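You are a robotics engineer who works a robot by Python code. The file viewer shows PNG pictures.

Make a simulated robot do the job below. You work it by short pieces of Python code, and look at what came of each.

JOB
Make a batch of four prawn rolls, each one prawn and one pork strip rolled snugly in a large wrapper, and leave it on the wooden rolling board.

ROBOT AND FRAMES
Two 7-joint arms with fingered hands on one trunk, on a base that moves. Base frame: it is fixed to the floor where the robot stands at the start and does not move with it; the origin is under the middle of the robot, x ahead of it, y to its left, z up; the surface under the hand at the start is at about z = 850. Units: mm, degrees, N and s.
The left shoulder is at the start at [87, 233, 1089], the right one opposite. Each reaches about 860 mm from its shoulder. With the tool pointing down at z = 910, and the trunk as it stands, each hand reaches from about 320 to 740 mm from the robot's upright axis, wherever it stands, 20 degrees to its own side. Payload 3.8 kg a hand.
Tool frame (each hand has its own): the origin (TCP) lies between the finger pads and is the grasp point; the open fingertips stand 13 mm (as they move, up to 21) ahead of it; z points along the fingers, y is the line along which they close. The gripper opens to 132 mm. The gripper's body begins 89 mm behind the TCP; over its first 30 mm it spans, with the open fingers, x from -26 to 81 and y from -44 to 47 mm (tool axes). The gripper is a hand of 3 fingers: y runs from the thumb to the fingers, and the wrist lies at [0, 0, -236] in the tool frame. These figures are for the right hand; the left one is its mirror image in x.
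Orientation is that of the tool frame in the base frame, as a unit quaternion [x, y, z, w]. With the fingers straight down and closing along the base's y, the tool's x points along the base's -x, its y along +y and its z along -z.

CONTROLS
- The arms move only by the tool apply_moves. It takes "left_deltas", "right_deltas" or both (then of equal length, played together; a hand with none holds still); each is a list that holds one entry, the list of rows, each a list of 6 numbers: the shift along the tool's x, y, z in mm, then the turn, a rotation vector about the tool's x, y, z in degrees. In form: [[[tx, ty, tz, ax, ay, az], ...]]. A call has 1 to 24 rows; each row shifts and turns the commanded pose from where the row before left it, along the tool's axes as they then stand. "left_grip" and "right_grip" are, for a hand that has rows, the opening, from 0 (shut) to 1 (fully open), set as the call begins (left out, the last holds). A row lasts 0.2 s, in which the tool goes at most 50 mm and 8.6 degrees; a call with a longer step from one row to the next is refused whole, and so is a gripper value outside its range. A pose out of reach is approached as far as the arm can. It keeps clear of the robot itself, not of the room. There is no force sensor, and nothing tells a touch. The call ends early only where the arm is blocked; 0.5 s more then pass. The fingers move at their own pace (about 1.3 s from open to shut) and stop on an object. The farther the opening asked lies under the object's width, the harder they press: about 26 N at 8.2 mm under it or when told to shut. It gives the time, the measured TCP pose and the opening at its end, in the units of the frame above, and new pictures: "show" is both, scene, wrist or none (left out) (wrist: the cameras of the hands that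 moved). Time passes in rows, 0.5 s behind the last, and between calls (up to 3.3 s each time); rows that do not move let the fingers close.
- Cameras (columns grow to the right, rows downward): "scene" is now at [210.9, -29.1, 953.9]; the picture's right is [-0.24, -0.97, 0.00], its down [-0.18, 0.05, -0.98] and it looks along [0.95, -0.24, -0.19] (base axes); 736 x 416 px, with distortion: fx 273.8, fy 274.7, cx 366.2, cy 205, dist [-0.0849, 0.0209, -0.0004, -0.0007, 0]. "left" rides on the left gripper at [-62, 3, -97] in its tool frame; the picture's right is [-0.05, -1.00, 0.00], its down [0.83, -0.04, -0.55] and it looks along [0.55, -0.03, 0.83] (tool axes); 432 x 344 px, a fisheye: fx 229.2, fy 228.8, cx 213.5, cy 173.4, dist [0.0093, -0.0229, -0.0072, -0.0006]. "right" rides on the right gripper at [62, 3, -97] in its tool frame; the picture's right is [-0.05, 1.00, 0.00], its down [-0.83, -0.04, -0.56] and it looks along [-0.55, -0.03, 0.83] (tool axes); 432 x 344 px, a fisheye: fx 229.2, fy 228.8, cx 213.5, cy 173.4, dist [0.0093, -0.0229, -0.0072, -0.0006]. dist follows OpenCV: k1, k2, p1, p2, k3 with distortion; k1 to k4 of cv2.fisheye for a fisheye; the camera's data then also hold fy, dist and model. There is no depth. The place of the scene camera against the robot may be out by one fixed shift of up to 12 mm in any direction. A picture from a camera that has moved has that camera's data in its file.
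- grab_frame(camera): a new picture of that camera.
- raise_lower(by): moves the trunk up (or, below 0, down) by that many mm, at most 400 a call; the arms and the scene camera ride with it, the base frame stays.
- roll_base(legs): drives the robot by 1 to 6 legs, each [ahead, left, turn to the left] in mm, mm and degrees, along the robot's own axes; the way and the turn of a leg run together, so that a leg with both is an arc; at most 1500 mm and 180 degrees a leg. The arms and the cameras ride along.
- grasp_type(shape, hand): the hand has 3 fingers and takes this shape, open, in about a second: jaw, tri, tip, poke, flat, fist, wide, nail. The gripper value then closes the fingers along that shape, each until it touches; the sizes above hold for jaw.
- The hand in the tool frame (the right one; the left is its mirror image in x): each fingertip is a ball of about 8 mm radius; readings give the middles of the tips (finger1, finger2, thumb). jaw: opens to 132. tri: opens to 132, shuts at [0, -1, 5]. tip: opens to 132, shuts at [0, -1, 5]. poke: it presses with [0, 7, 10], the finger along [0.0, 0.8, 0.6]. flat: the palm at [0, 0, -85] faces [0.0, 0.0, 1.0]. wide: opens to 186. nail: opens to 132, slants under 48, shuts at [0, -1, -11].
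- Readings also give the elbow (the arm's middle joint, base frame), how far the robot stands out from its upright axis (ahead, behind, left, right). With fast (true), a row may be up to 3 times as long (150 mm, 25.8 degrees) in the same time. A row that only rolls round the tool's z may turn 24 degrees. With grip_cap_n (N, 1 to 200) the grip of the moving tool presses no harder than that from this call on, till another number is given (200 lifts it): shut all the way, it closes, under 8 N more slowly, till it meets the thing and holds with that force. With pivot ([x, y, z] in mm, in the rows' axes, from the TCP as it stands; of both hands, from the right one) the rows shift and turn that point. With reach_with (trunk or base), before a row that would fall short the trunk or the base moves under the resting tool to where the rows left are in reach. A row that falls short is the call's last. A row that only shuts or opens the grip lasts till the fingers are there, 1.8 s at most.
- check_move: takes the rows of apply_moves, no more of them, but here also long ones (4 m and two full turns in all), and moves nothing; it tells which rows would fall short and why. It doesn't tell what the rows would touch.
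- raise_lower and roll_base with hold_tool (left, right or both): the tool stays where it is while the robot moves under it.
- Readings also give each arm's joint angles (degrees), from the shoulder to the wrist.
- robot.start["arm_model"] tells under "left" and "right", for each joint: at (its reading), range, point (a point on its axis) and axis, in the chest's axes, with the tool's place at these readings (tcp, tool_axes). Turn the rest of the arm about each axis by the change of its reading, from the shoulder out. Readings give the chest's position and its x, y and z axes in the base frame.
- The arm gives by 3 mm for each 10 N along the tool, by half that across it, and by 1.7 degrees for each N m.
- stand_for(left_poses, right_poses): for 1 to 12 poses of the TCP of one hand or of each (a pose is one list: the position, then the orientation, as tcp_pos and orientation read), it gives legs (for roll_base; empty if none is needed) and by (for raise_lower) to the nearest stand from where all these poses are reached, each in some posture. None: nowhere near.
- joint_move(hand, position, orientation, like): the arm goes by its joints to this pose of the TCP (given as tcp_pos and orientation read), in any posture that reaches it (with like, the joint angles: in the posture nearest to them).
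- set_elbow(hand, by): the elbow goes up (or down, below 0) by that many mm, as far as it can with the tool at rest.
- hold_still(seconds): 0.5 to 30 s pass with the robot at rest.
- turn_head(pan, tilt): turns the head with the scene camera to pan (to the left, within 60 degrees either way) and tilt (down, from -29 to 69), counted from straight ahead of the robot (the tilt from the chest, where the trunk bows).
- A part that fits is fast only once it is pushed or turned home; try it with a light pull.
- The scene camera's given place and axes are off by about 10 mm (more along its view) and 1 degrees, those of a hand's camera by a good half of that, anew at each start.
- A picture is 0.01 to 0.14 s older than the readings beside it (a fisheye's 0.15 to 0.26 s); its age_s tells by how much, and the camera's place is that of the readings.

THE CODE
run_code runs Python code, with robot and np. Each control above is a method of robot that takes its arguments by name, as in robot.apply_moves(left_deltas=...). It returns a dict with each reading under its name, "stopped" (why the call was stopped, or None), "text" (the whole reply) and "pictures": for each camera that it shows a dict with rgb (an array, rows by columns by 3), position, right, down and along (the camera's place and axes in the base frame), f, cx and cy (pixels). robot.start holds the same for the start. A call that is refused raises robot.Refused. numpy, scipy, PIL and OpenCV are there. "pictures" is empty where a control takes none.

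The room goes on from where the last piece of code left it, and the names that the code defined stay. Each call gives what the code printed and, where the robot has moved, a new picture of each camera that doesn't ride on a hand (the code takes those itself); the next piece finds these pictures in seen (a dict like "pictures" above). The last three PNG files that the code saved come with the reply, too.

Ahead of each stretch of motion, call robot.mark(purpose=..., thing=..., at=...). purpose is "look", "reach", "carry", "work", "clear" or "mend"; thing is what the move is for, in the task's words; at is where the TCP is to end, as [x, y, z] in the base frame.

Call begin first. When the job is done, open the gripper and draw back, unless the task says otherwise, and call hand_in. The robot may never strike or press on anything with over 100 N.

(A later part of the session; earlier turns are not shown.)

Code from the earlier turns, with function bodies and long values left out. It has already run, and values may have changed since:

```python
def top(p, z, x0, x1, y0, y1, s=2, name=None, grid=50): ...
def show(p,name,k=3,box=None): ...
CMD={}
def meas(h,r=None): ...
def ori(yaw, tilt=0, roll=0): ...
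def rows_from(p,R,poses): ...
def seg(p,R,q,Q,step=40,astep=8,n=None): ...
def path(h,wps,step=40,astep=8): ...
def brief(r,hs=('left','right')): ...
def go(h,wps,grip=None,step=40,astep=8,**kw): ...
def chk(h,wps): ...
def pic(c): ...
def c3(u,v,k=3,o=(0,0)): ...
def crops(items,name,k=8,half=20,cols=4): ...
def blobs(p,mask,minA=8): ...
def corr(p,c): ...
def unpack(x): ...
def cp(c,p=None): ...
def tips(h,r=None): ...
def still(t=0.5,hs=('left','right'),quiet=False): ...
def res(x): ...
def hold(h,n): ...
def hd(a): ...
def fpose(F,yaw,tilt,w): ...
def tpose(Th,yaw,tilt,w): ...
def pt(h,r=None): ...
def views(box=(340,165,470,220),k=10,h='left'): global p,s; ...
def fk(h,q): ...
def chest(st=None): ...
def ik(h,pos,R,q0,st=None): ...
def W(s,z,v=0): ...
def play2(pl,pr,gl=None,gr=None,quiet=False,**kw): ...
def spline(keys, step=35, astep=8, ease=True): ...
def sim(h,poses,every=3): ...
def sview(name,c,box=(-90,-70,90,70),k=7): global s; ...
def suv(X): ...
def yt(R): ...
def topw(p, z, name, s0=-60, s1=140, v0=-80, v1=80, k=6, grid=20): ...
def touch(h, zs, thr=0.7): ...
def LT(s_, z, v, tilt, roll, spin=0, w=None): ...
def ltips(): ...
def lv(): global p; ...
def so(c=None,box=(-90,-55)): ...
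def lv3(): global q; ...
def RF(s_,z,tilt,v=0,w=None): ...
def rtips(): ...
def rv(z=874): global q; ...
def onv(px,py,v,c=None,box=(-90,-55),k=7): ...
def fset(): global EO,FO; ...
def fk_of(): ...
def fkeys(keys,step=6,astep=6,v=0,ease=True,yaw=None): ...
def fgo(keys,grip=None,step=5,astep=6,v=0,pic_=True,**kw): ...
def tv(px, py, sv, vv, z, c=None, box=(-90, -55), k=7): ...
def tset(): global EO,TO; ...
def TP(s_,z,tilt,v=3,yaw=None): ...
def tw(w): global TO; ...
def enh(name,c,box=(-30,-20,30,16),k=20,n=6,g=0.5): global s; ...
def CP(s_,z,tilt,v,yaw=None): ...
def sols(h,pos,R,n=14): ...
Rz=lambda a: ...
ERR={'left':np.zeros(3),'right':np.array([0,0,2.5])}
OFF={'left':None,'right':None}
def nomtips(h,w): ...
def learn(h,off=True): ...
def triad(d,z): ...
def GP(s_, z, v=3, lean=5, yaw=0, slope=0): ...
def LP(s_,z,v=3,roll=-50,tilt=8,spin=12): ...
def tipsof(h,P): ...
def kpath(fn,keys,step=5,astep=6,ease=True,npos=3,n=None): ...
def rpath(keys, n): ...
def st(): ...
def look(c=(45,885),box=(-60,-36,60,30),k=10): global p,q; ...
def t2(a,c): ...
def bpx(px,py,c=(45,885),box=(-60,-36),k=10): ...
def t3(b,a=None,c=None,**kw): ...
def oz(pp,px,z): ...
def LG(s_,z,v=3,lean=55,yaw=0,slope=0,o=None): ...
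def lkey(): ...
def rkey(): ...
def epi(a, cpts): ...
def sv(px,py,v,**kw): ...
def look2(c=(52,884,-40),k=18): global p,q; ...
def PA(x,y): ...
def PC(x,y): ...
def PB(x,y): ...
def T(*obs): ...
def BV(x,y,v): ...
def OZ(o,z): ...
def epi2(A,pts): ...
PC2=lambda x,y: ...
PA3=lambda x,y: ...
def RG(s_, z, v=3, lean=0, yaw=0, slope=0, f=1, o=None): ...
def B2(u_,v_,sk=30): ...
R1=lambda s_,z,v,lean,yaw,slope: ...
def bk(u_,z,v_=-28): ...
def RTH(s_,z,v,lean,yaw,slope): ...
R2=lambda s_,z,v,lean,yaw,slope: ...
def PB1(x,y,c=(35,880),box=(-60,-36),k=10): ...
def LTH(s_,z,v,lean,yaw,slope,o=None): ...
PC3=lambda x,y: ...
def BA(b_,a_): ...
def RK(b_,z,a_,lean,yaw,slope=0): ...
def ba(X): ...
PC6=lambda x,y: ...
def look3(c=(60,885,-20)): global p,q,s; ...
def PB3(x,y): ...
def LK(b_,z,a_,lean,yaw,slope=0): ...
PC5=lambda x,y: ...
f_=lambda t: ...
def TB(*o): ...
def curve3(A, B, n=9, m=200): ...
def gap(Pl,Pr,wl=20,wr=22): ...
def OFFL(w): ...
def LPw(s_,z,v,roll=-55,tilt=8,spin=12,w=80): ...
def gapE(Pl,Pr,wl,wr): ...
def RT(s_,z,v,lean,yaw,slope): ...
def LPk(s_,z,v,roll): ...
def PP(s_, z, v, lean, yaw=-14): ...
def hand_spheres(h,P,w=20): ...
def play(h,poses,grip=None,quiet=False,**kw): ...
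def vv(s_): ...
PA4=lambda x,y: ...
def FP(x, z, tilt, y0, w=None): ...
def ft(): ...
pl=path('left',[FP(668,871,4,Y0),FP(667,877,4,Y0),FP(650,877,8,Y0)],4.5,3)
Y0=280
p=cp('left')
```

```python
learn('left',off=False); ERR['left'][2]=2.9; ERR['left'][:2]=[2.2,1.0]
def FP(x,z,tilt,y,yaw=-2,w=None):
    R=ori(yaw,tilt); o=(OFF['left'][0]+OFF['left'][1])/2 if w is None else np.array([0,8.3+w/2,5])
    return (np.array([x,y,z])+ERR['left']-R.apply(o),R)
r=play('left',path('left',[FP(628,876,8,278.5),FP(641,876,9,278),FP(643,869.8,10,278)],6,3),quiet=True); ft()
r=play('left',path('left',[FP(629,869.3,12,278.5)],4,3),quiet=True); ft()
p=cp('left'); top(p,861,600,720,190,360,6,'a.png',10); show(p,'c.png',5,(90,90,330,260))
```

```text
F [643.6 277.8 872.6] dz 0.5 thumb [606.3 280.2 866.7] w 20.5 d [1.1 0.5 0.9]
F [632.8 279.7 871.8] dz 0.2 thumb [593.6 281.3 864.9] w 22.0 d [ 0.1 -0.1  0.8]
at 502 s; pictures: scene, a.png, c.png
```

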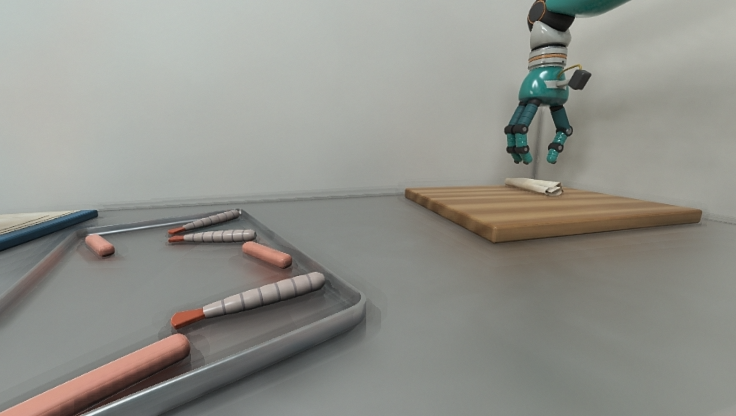

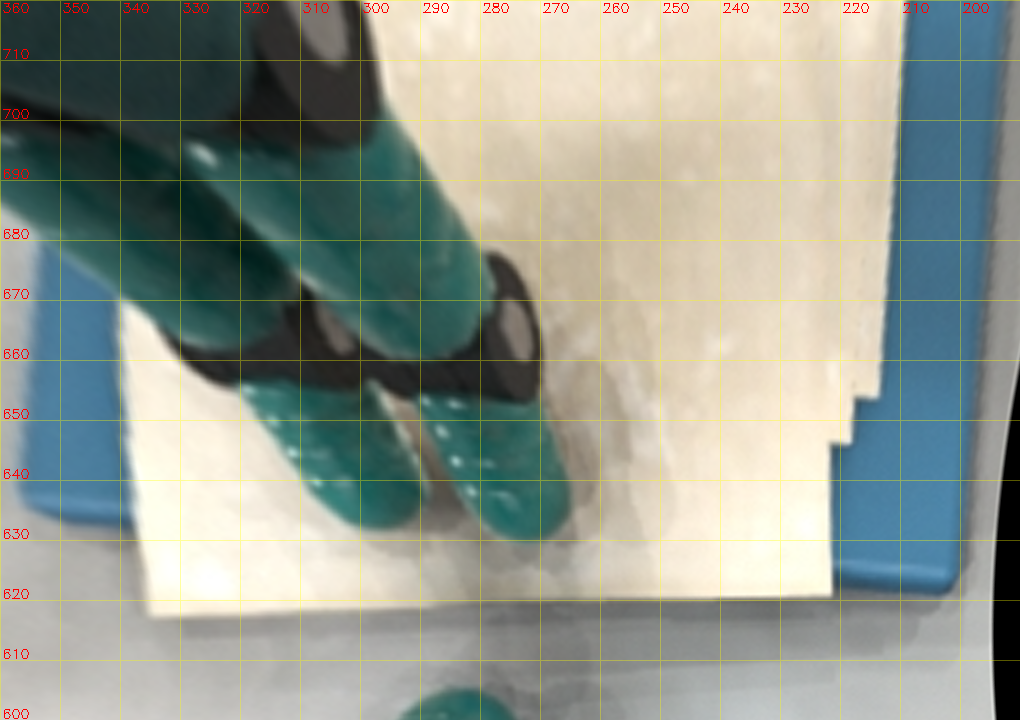

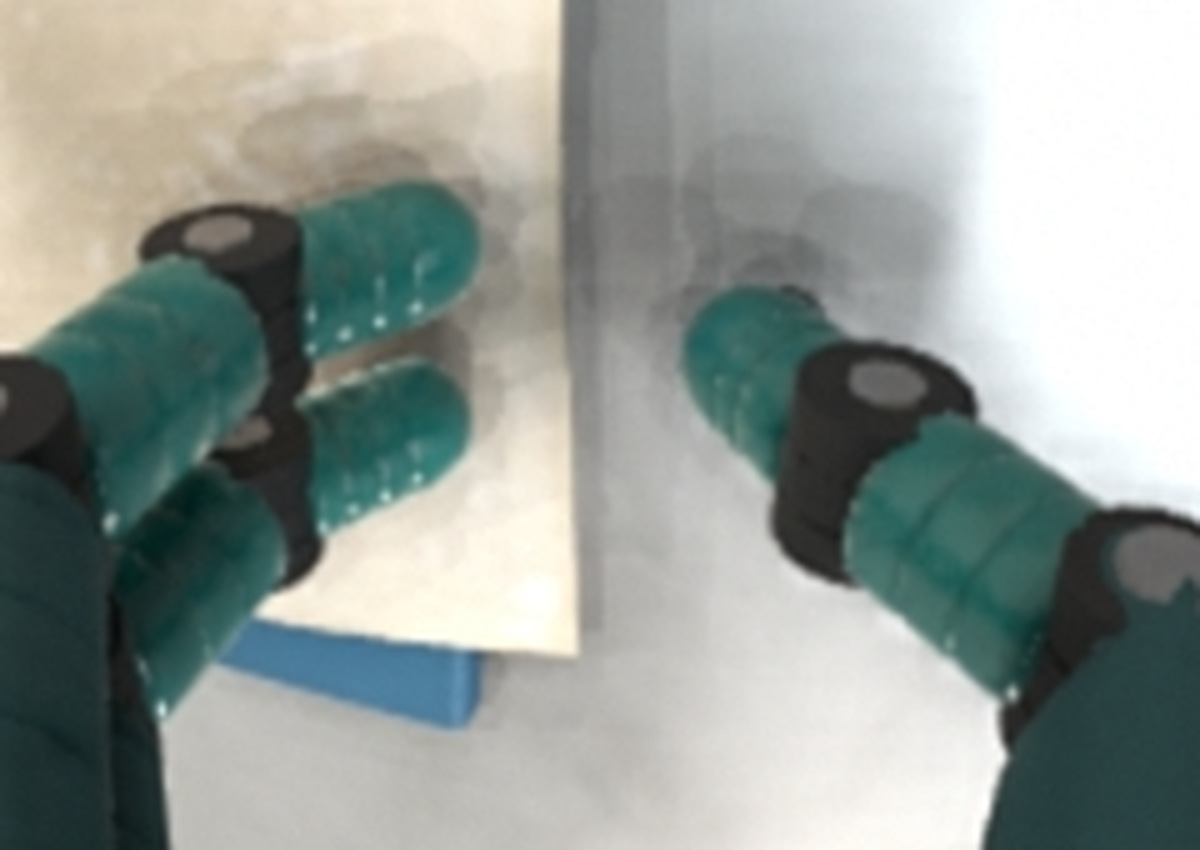

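```python
ERR['left']=np.array([0.8,0.3,2.5])
r=play('left',path('left',[FP(633,876.5,12,278.5,0),FP(640.5,876.5,14,278,1,17)],5,3)+[FP(640.5,876.5,14,278,1,17)],grip=17/132,quiet=True); ft(); learn('left')
r=play('left',path('left',[FP(640.5,871,16,278,1),FP(637.5,870.5,17,278,1)],3,3),quiet=True); ft()
p=cp('left'); top(p,861,600,720,190,360,6,'a.png',10); show(p,'c.png',5,(90,90,330,260))
```

```text
F [640.2 276.8 875.2] dz 0.1 thumb [607.4 276.3 868.7] w 16.1 d [0.7 1.6 3.4]
F [636.9 279.1 869.8] dz -0.9 thumb [603.9 278.3 862.1] w 16.4 d [1.8 0.7 3.6]
at 504 s; pictures: scene, a.png, c.png
```

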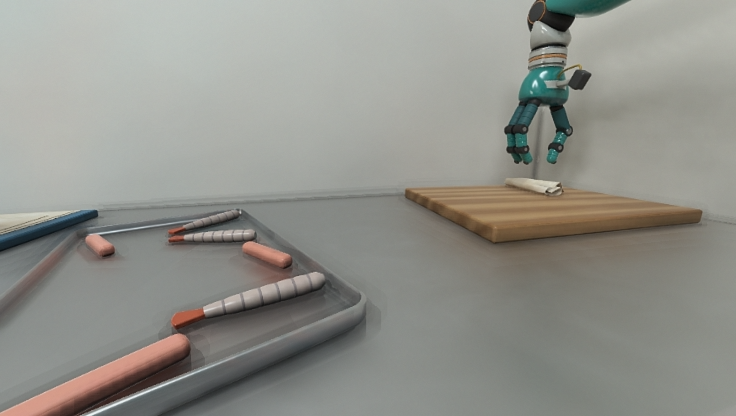

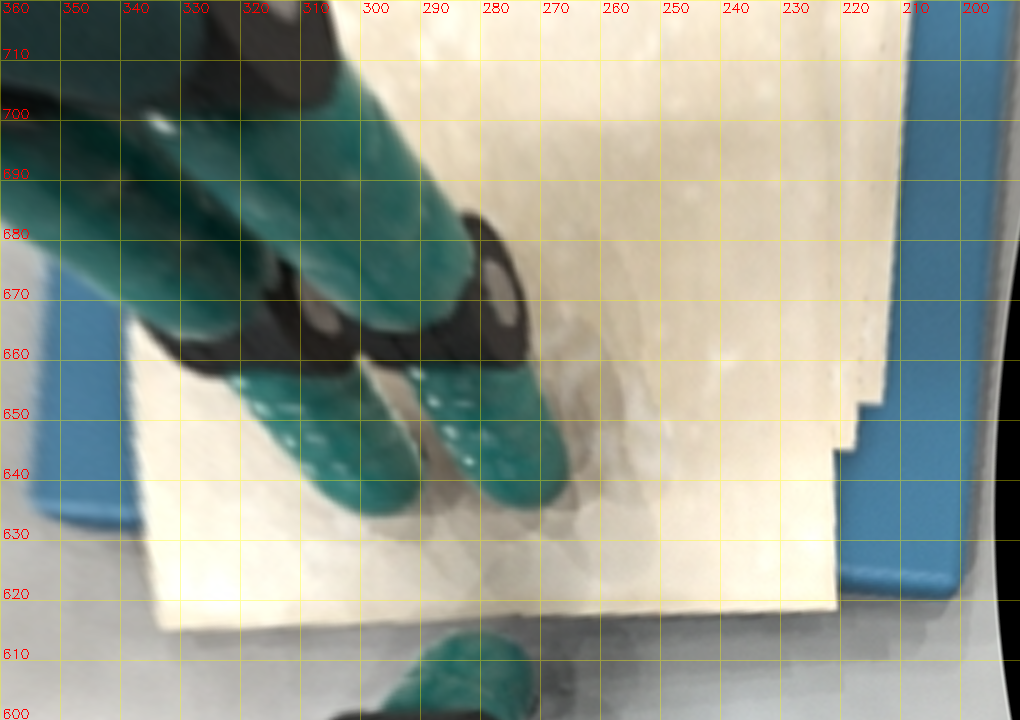

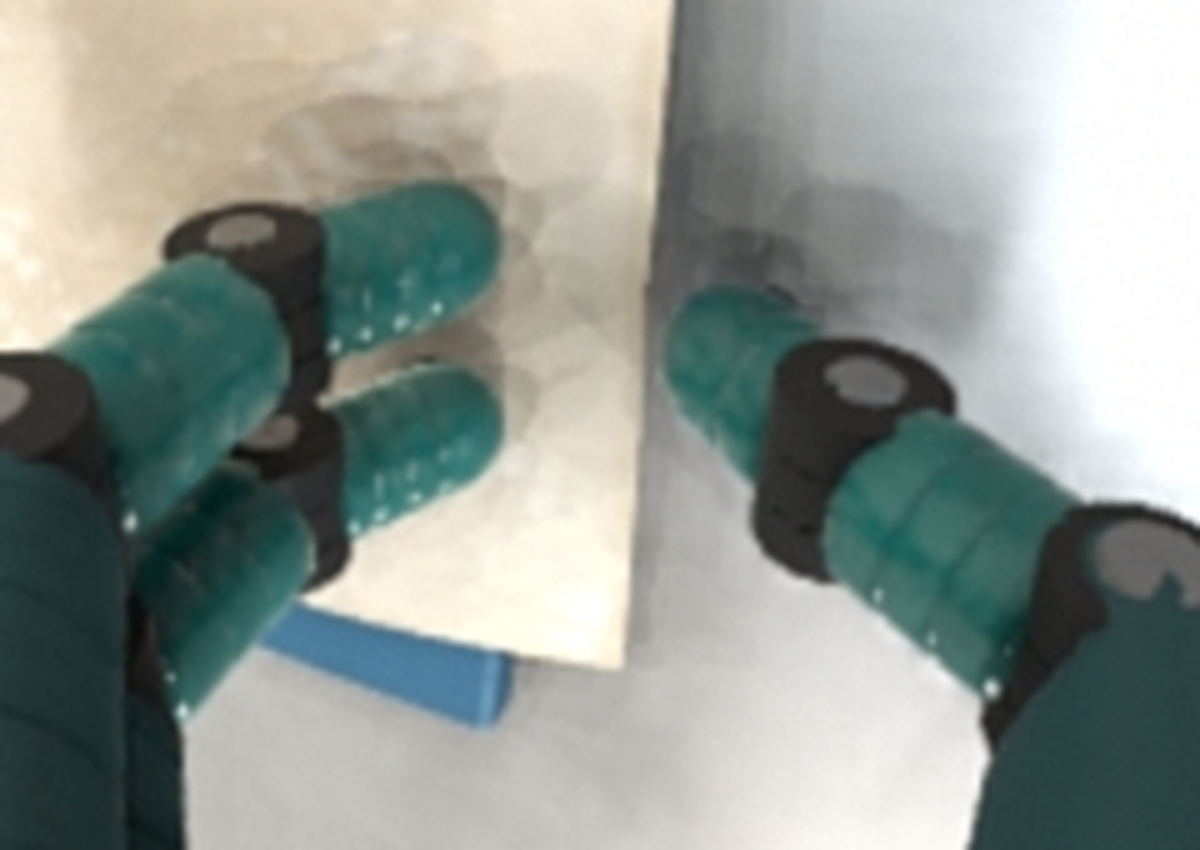

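```python
learn('left',off=False)
P0=FP(637.3,870.2,20.5,278.5,1.5)
r=play('left',[P0],quiet=True); ft()
up=lambda P,d:(P[0]+np.array(d,float),P[1])
r=play('left',[P0,P0,up(P0,[0.5,0,0.7]),up(P0,[1,0,1.5]),up(P0,[1,0,2.2])],grip=0,grip_cap_n=6,quiet=True); ft()
p=cp('left'); show(p,'c.png',5,(90,90,330,260))
```

```text
F [637.4 279.3 871.6] dz -0.7 thumb [605.9 278.5 861.7] w 16.0 d [ 1.4 -0.1  1.8]
F [631.7 278.7 871.1] dz 0.5 thumb [621.  277.7 870.7] w 0.2 d [0.7 0.5 1.9]
at 506 s; pictures: scene, c.png
```

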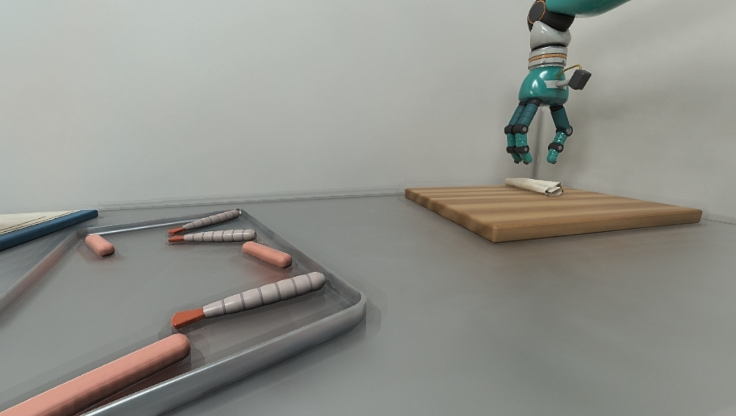

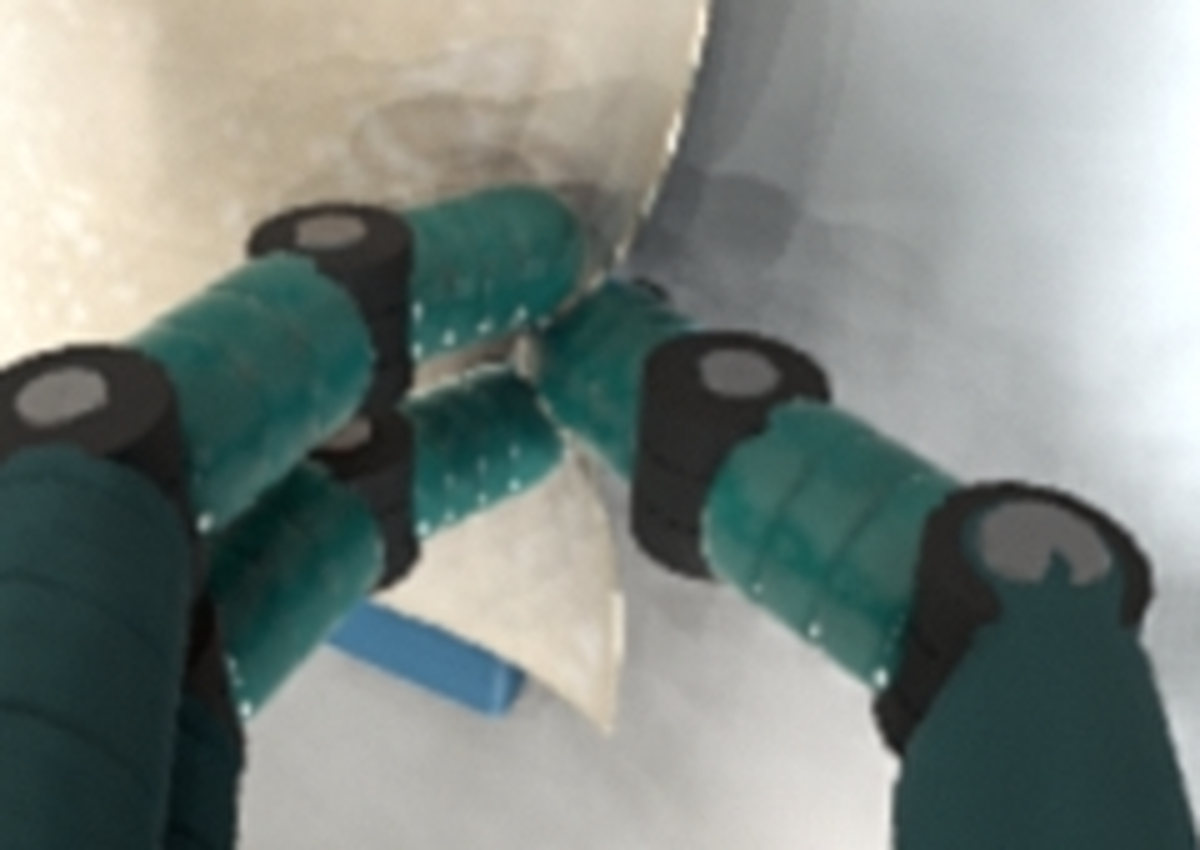

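```python
c0=CMD['left']
def LWp(x,y,z,yaw,tilt): return (np.array([x,y,z],float),ori(yaw,tilt))
pl=kpath(LWp,[[*c0[0],1.5,20.5],[c0[0][0]+2,c0[0][1],c0[0][2]+20,1.5,20],[c0[0][0]+18,c0[0][1],c0[0][2]+70,1.5,18],[c0[0][0]+35,c0[0][1]-5,1015,0,16]],step=16)
robot.mark(purpose='carry',thing='wrapper 2',at=W(0,885,8).round().tolist())
r=play('left',pl,quiet=True); ft()
p=cp('left'); show(p,'c.png',3)
```

```text
F [ 663.6  274.5 1010.6] dz 0.2 thumb [ 653.3  274.5 1011.2] w 0.2 d [ 3.1 -1.3  1.3]
at 509 s; pictures: scene, c.png
```

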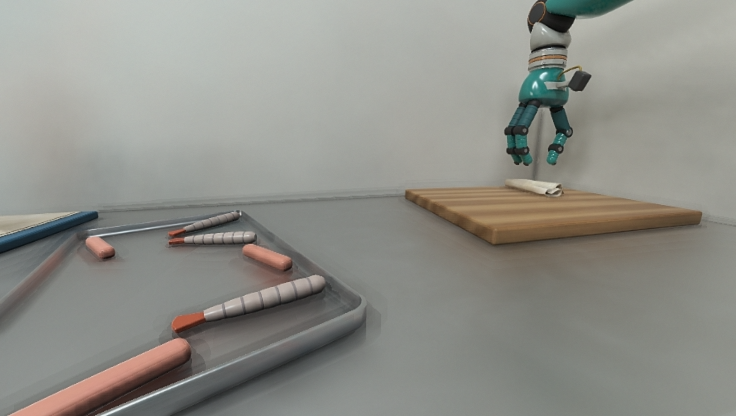

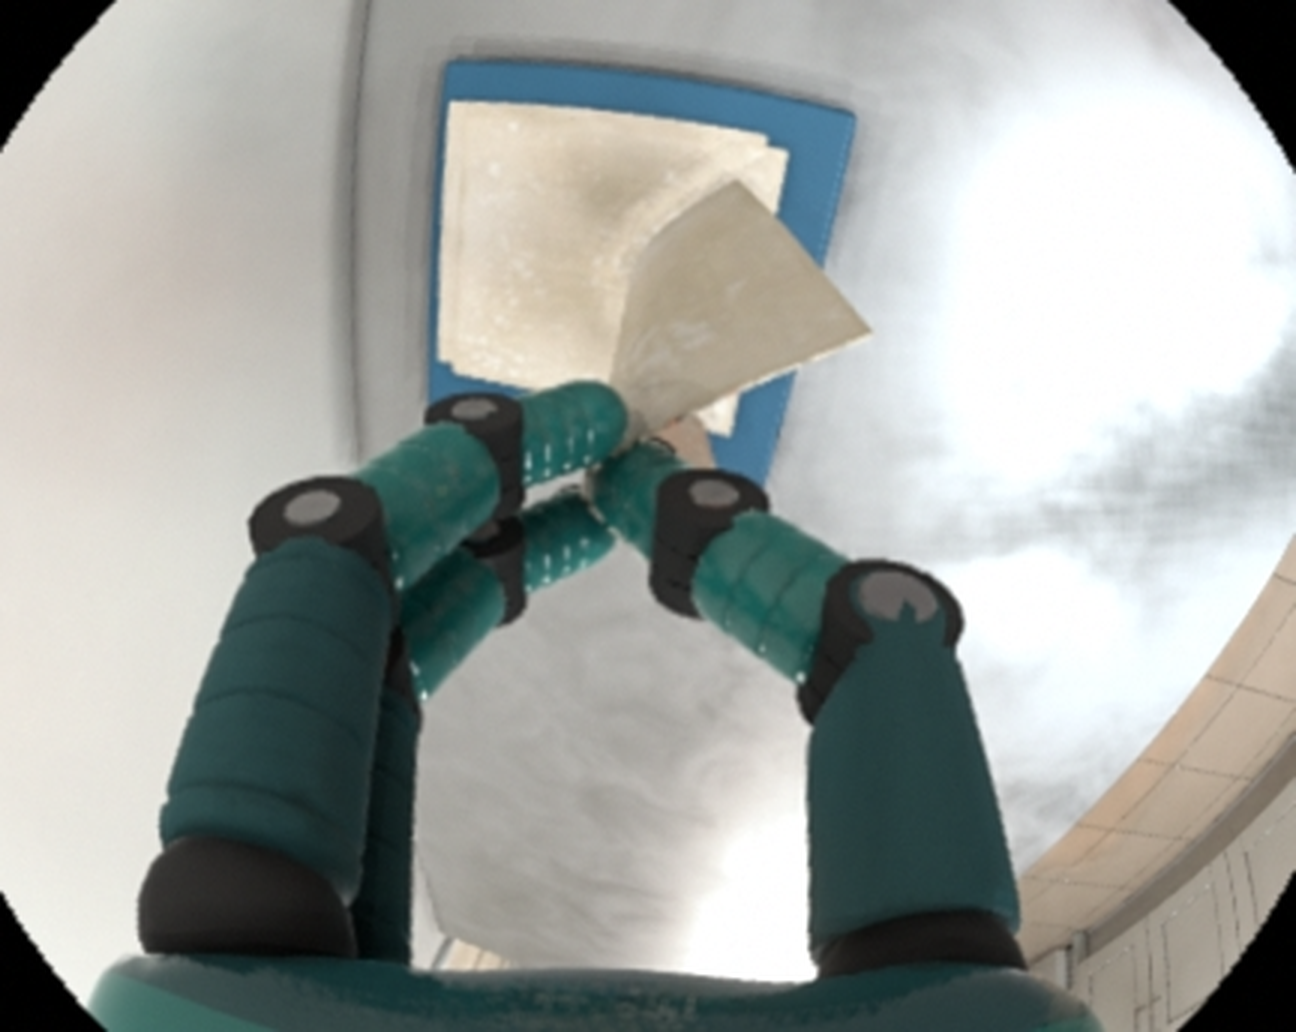

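```python
def LD(s_,z,v,tilt,yaw=-99.5): return (W(s_,z,v),ori(yaw,tilt))
c0=CMD['left']; e=W(65,1008,5)
keys=[[*c0[0],0,16],[640,130,1025,-35,20],[590,-130,1025,-80,30],[*e,-99.5,38]]
pl=kpath(LWp,keys,step=32,astep=7); print(len(pl))
r=chk('left',[pl[6],pl[12],pl[-1],LD(67,988,5,36),LD(42,960,5,32),LD(22,920,5,26),LD(2,902,5,28),LD(-3,883,5,30)])
print(gapE(pl[-1],CMD['right'],0,48))
```

```text
22
every row is in reach
left fingertips at the last pose, as now bent (base frame): [[546.0, -280.0, 881.0], [570.0, -284.0, 881.0], [560.0, -272.0, 878.0]]
(np.float64(119.3), 0, 4)
at 510 s; pictures: scene
```

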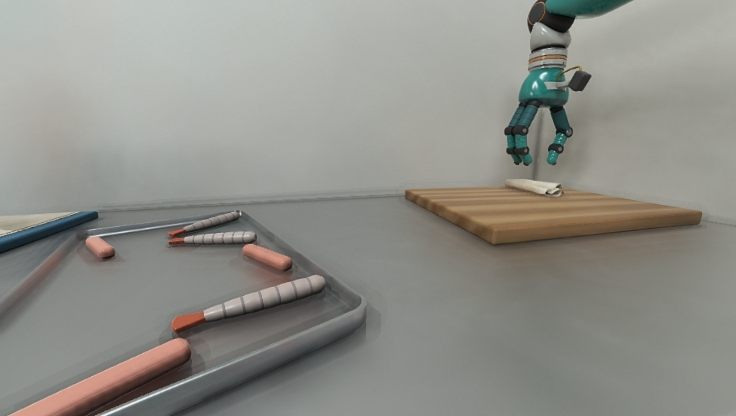

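```python
r=play('left',pl); st(); sview('b.png',W(60,940,5),(-90,-70,90,70),6); q=cp('right'); show(q,'c.png',2)
```

```text
t=514.9 stopped=None
 left: [ 546.7 -339.2 1005. ] cmd-meas [ 4.1 -1.5  3. ] dR 0.3 w=0.2 J=[127.1, 7.7, -61.4, 49.6, 103.8, -68.6, -27.4] elb=[455.4, 75.1, 1126.2]
L [[71.9, -11.7, 1004.9], [72.5, 12.7, 1003.8], [63.7, 0.4, 1002.1]] w 0.2 d [ 4.1 -1.5  3. ] elb [455.4, 75.1, 1126.2]
R [[202.1, 105.7, 929.2], [201.9, 129.5, 929.4], [268.3, 117.8, 931.0]] w 48.4 d [ 1.   0.3 -0.7] elb [338.5, -480.9, 1182.6]
at 515 s; pictures: scene, b.png, c.png
```

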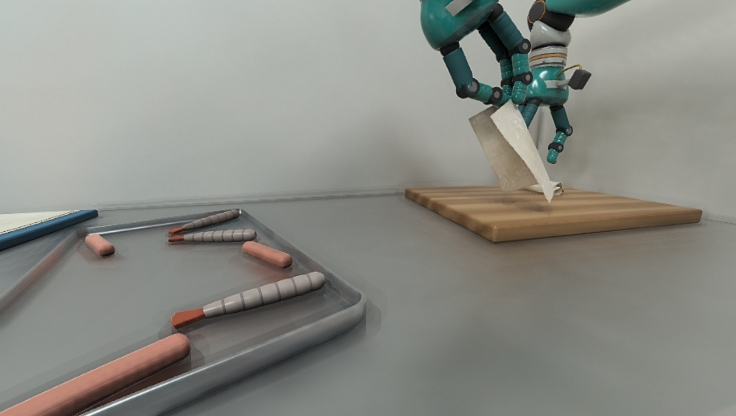

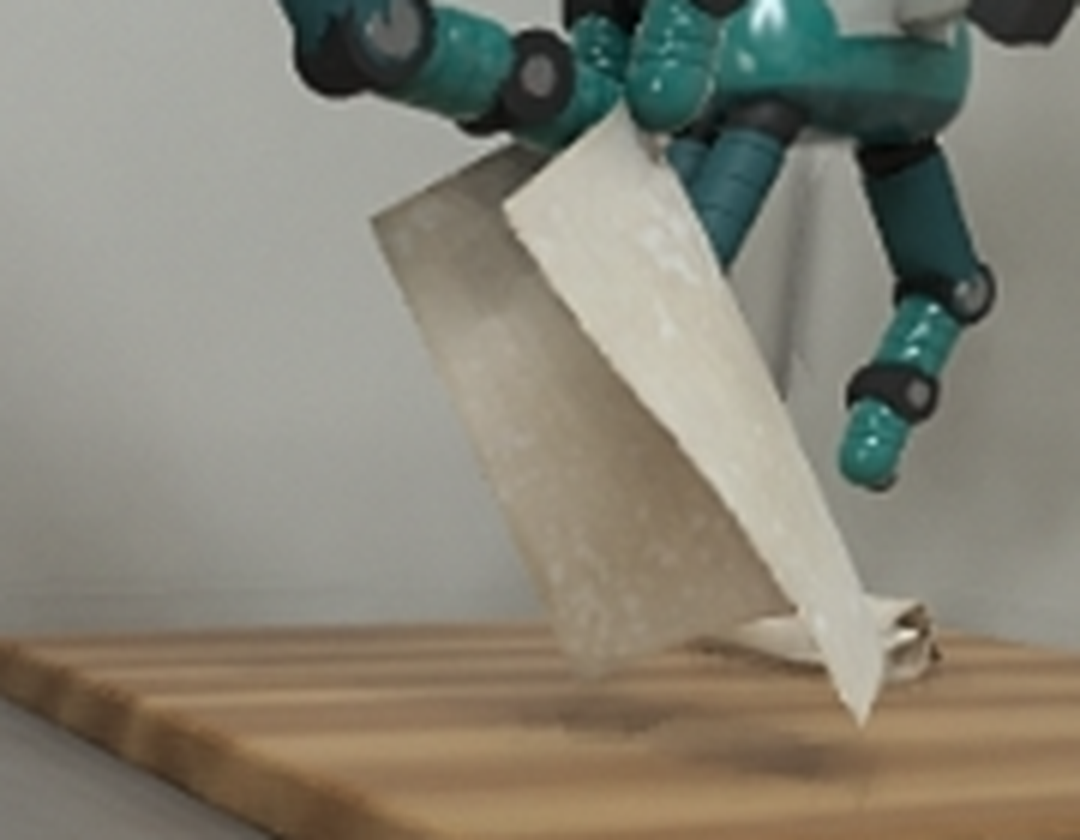

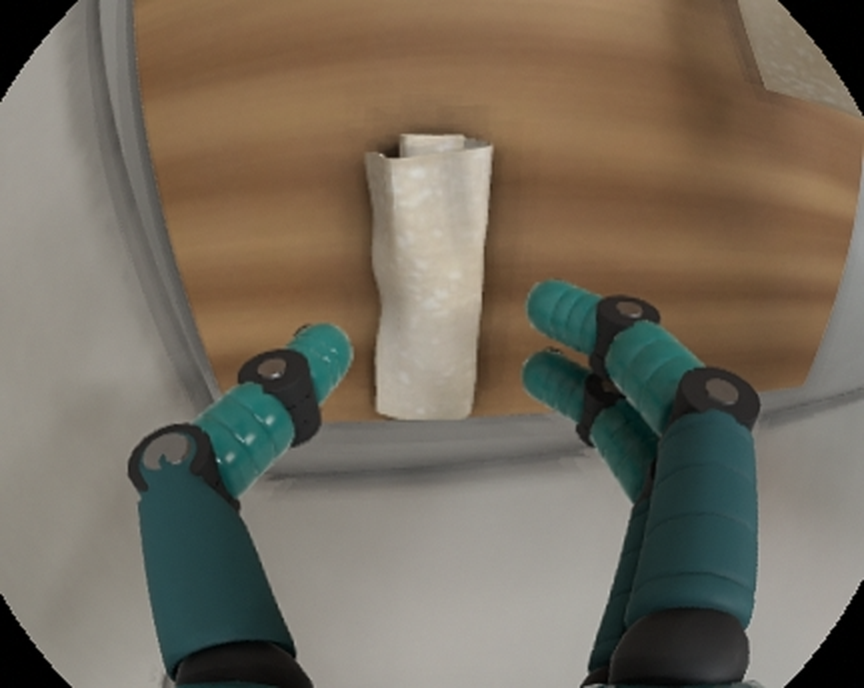

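```python
learn('left',off=False)
def LD(s_,z,v,tilt,yaw=-99.5): return (W(s_,z,v)+ERR['left'],ori(yaw,tilt))
t0=suv(meas('left')[0])
keys=[[t0[0],t0[2],t0[1],38],[66,988,4,36],[42,960,5,32],[22,920,5,26]]
r=play('left',kpath(LD,keys,step=12),quiet=True); sview('a.png',W(50,900,5),(-70,-50,70,40),7); learn('left',off=False)
print(suv(meas('left')[0]).round(1))
```

```text
[ 22.4   8.3 921.8]
at 518 s; pictures: scene, a.png
```

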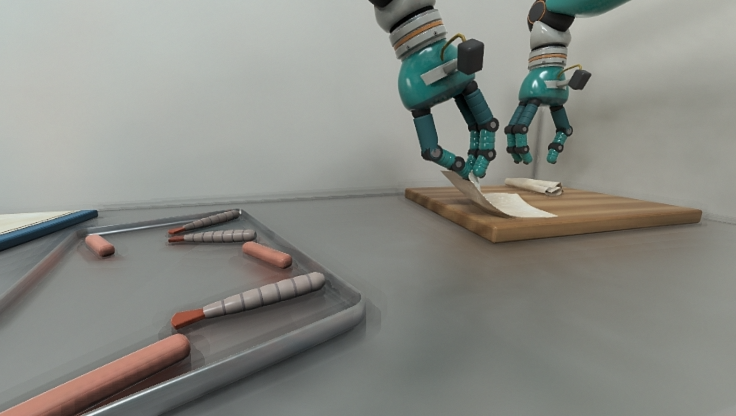

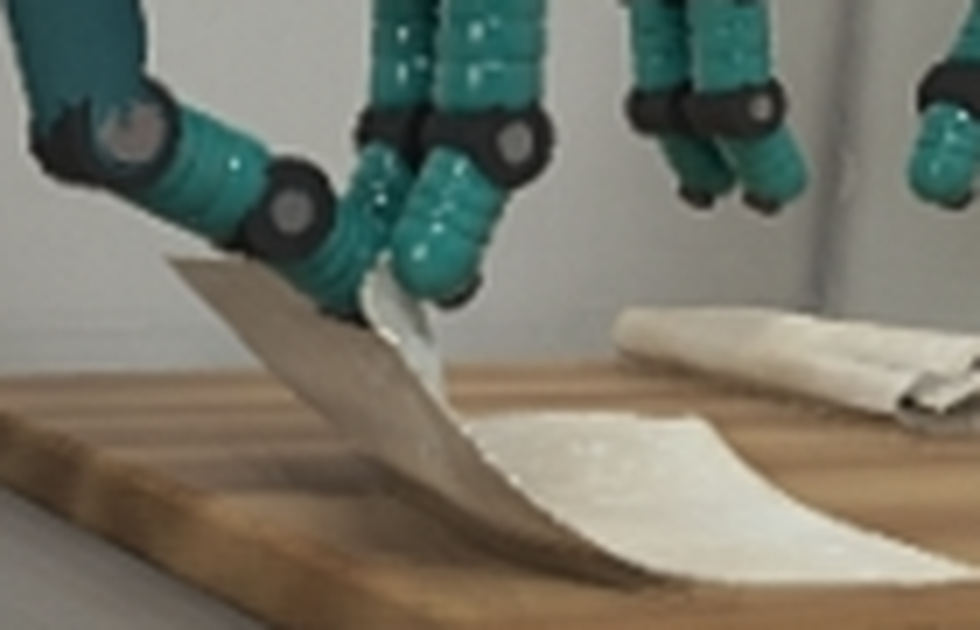

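```python
keys=[[22.4,921.8,8.3,26],[3,902,6,28],[-3,883.5,5,30]]
r=play('left',kpath(LD,keys,step=10),quiet=True); sview('b.png',W(50,885,5),(-70,-40,80,40),7); st()
p=cp('left'); topw(p,869,'a.png',-40,150,-80,90,5,10)
```

```text
L [[4.4, -8.0, 881.6], [4.9, 16.4, 880.4], [-4.1, 4.1, 880.0]] w 0.2 d [ 1.3 -0.8  1.9] elb [482.0, 122.6, 1070.8]
R [[202.3, 105.6, 929.2], [202.1, 129.4, 929.4], [268.5, 117.7, 930.9]] w 48.4 d [ 1.2  0.5 -0.7] elb [338.5, -480.9, 1182.6]
at 520 s; pictures: scene, b.png, a.png
```

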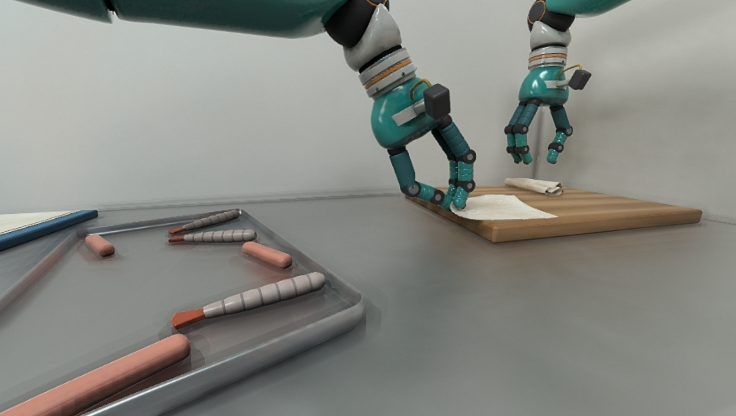

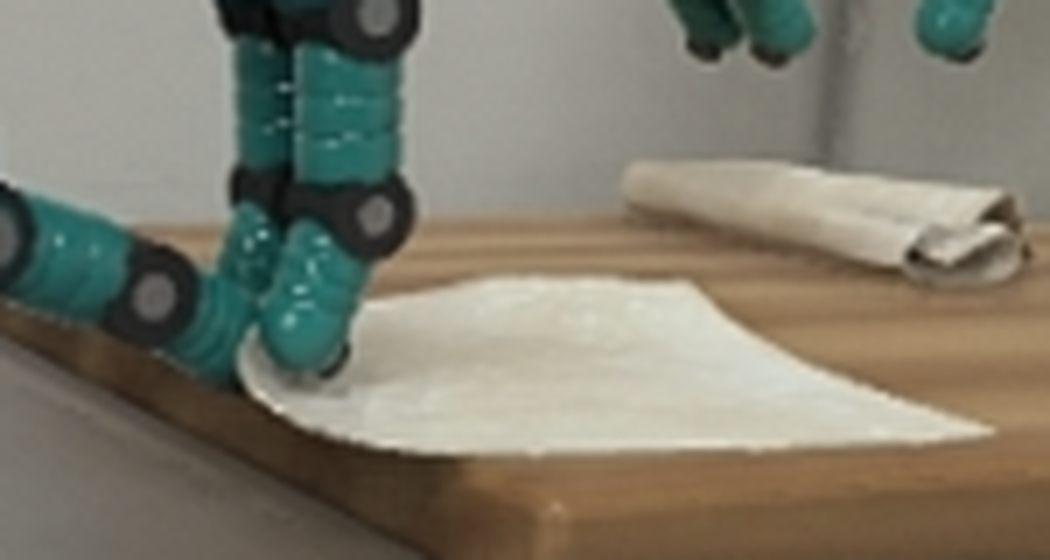

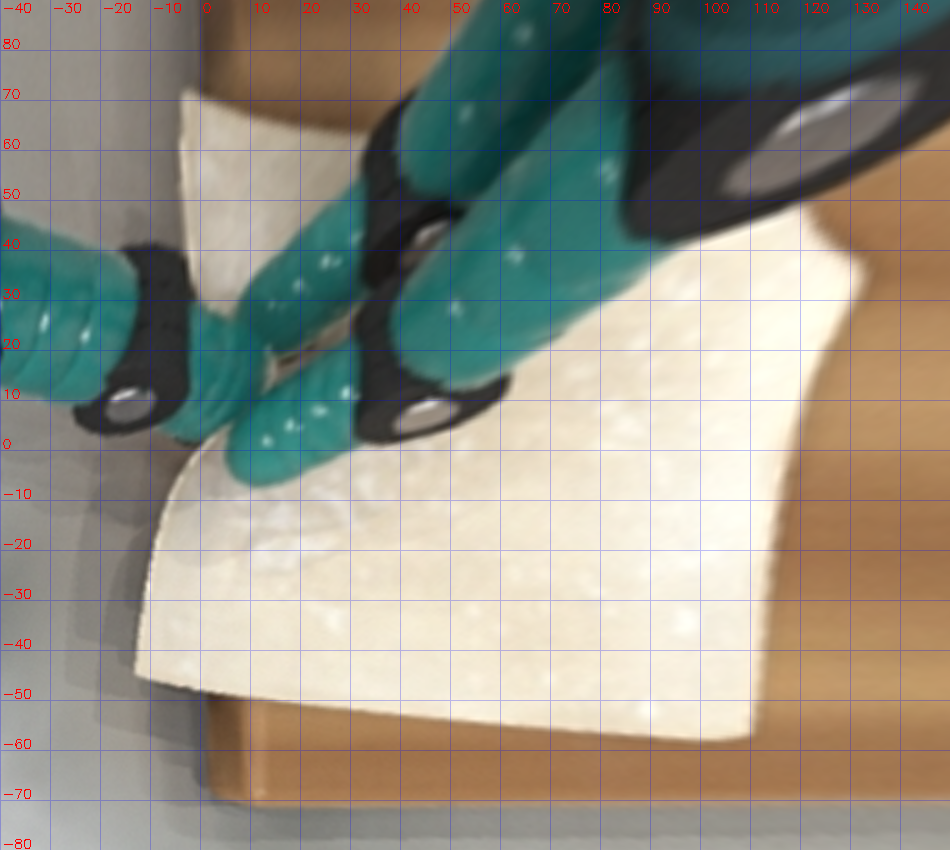

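```python
learn('left',off=False)
robot.mark(purpose='clear',thing='wrapper 2',at=W(-40,950,5).round().tolist())
P=CMD['left']
r=play('left',[P,P,LD(-4,886,5,30),LD(-7,897,5,29),LD(-16,918,5,27),LD(-32,945,5,25)],grip=21/132,grip_cap_n=200,quiet=True); st()
sview('b.png',W(50,885,5),(-70,-40,80,40),7); p=cp('left'); topw(p,869,'a.png',-40,150,-80,90,5,10); show(p,'c.png',3)
```

```text
L [[-10.0, -6.5, 949.5], [-11.5, 17.7, 949.2], [-46.6, 5.7, 935.0]] w 20.0 d [ 1.2  0.6 -0.1] elb [484.8, 135.0, 1117.1]
R [[202.1, 105.6, 929.0], [201.9, 129.4, 929.2], [268.3, 117.7, 930.7]] w 48.4 d [ 1.1  0.3 -0.5] elb [337.2, -479.7, 1184.3]
at 522 s; pictures: scene, b.png, a.png, c.png
```

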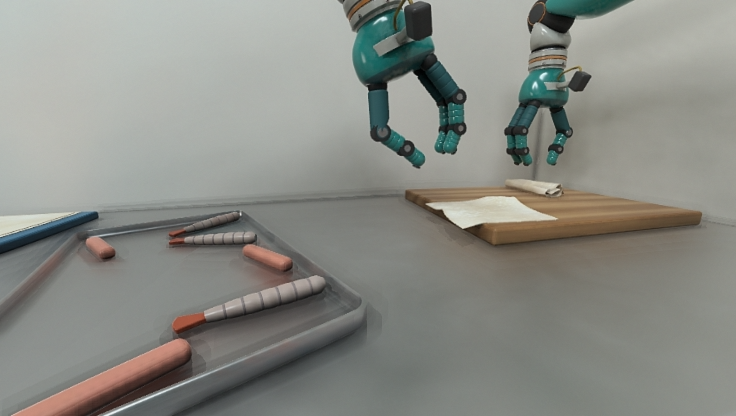

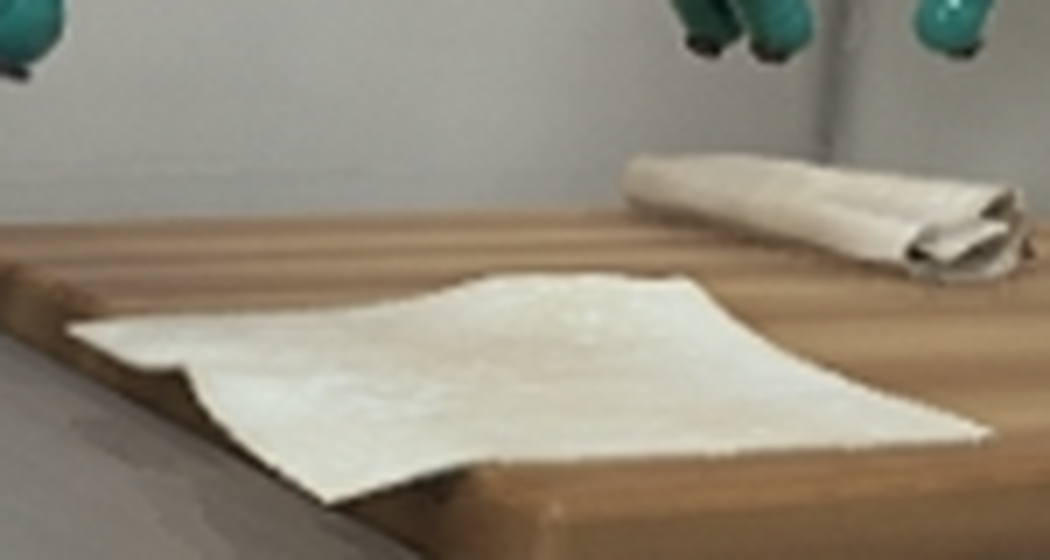

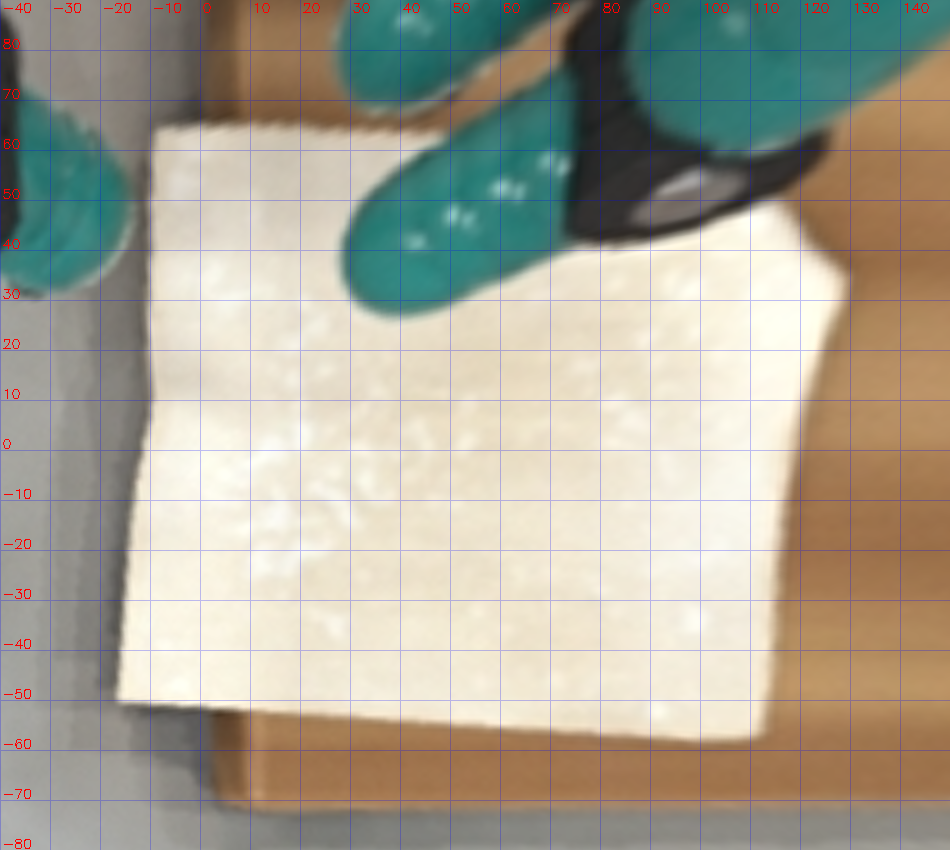

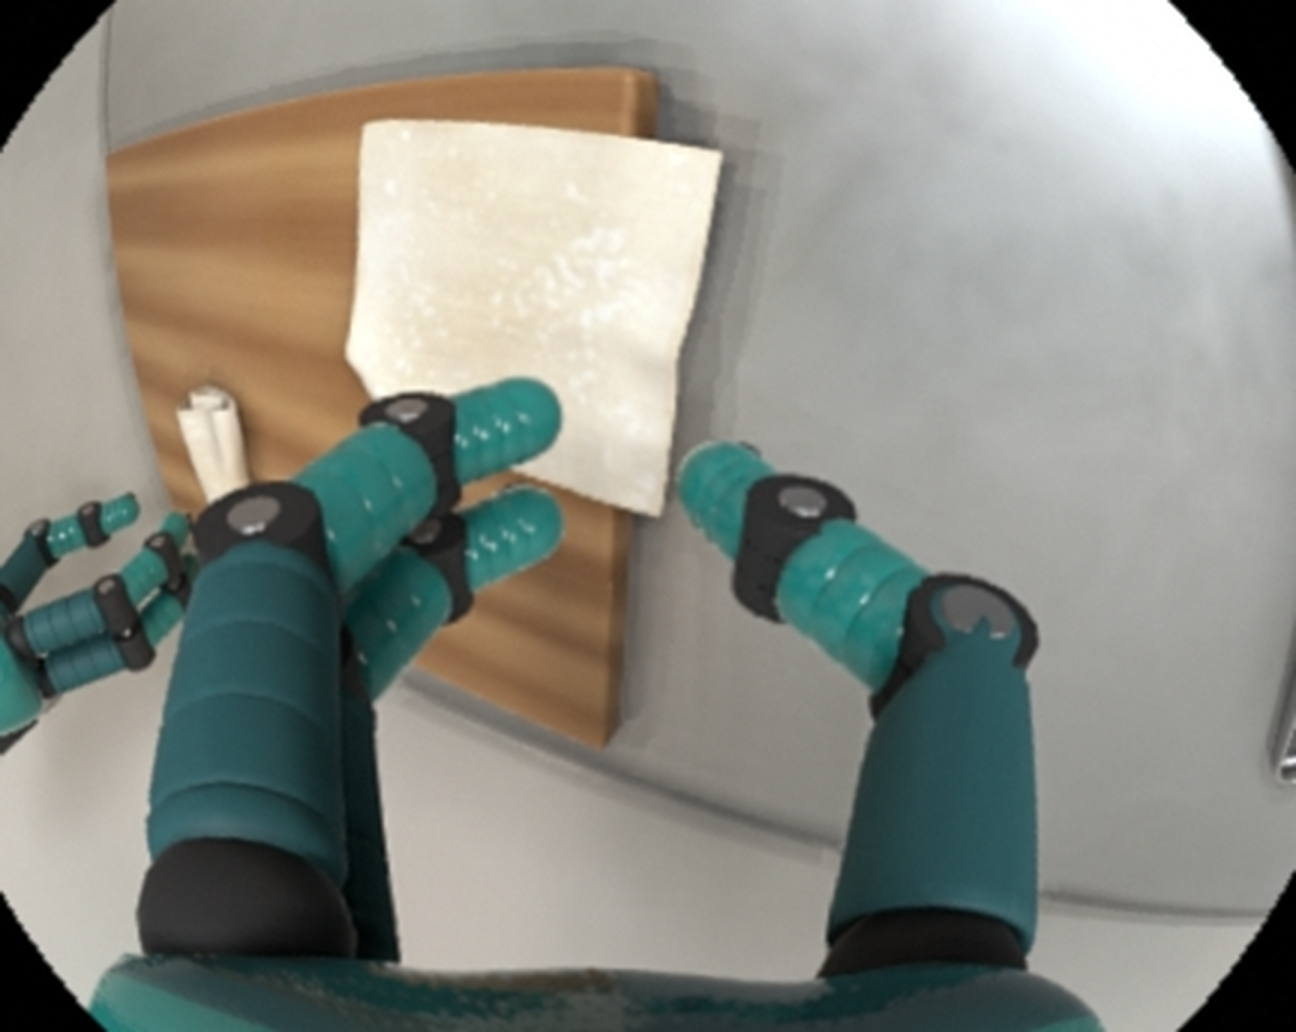

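```python
c0=CMD['left']
pl=kpath(LWp,[[*c0[0],-99.5,25],[585,-100,985,-75,22],[595,130,985,-35,17],[600,280,935,-4.5,12]],step=40,astep=7)
learn('right',off=False)
pr=[CMD['right']]*3+kpath(PP,[[233,930,120,0,0],[175,935,90,0,5],[122,925,55,0,10]],step=14)
print(len(pl),len(pr),min(gapE(pl[min(i,len(pl)-1)],pr[min(i,len(pr)-1)],21,48)[0] for i in range(24)))
robot.mark(purpose='mend',thing='wrapper 2',at=pr[-1][0].round().tolist())
r=play2(pl,pr); st()
q=cp('right'); show(q,'c.png',3); topw(q,872,'a.png',50,160,-10,100,9,10); sview('b.png',W(100,880,45),(-40,-22,40,22),14)
```

```text
15 14 199.2
t=525.5 stopped=None
 left: [600.7 277.3 932.6] cmd-meas [-0.7  2.7  2.4] dR 0.3 w=20.0 J=[111.9, 92.7, -75.5, 114.1, 95.7, -80.8, 47.3] elb=[345.0, 498.9, 1160.1]
 right: [ 592.4 -402.5  929.1] cmd-meas [-0.7 -1.8 -0.1] dR 0.4 w=48.4 J=[136.2, 84.0, -111.8, 88.6, 112.1, -80.5, -67.9] elb=[310.6, -490.1, 1203.0]
L [[-542.7, -26.2, 930.4], [-566.7, -29.8, 930.3], [-551.4, -66.0, 924.6]] w 20.0 d [-0.7  2.7  2.4] elb [345.0, 498.9, 1160.1]
R [[89.4, 39.2, 923.8], [85.1, 62.6, 923.9], [152.6, 62.3, 925.4]] w 48.4 d [-0.7 -1.8 -0.1] elb [310.6, -490.1, 1203.0]
at 525 s; pictures: scene, c.png, a.png, b.png
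```

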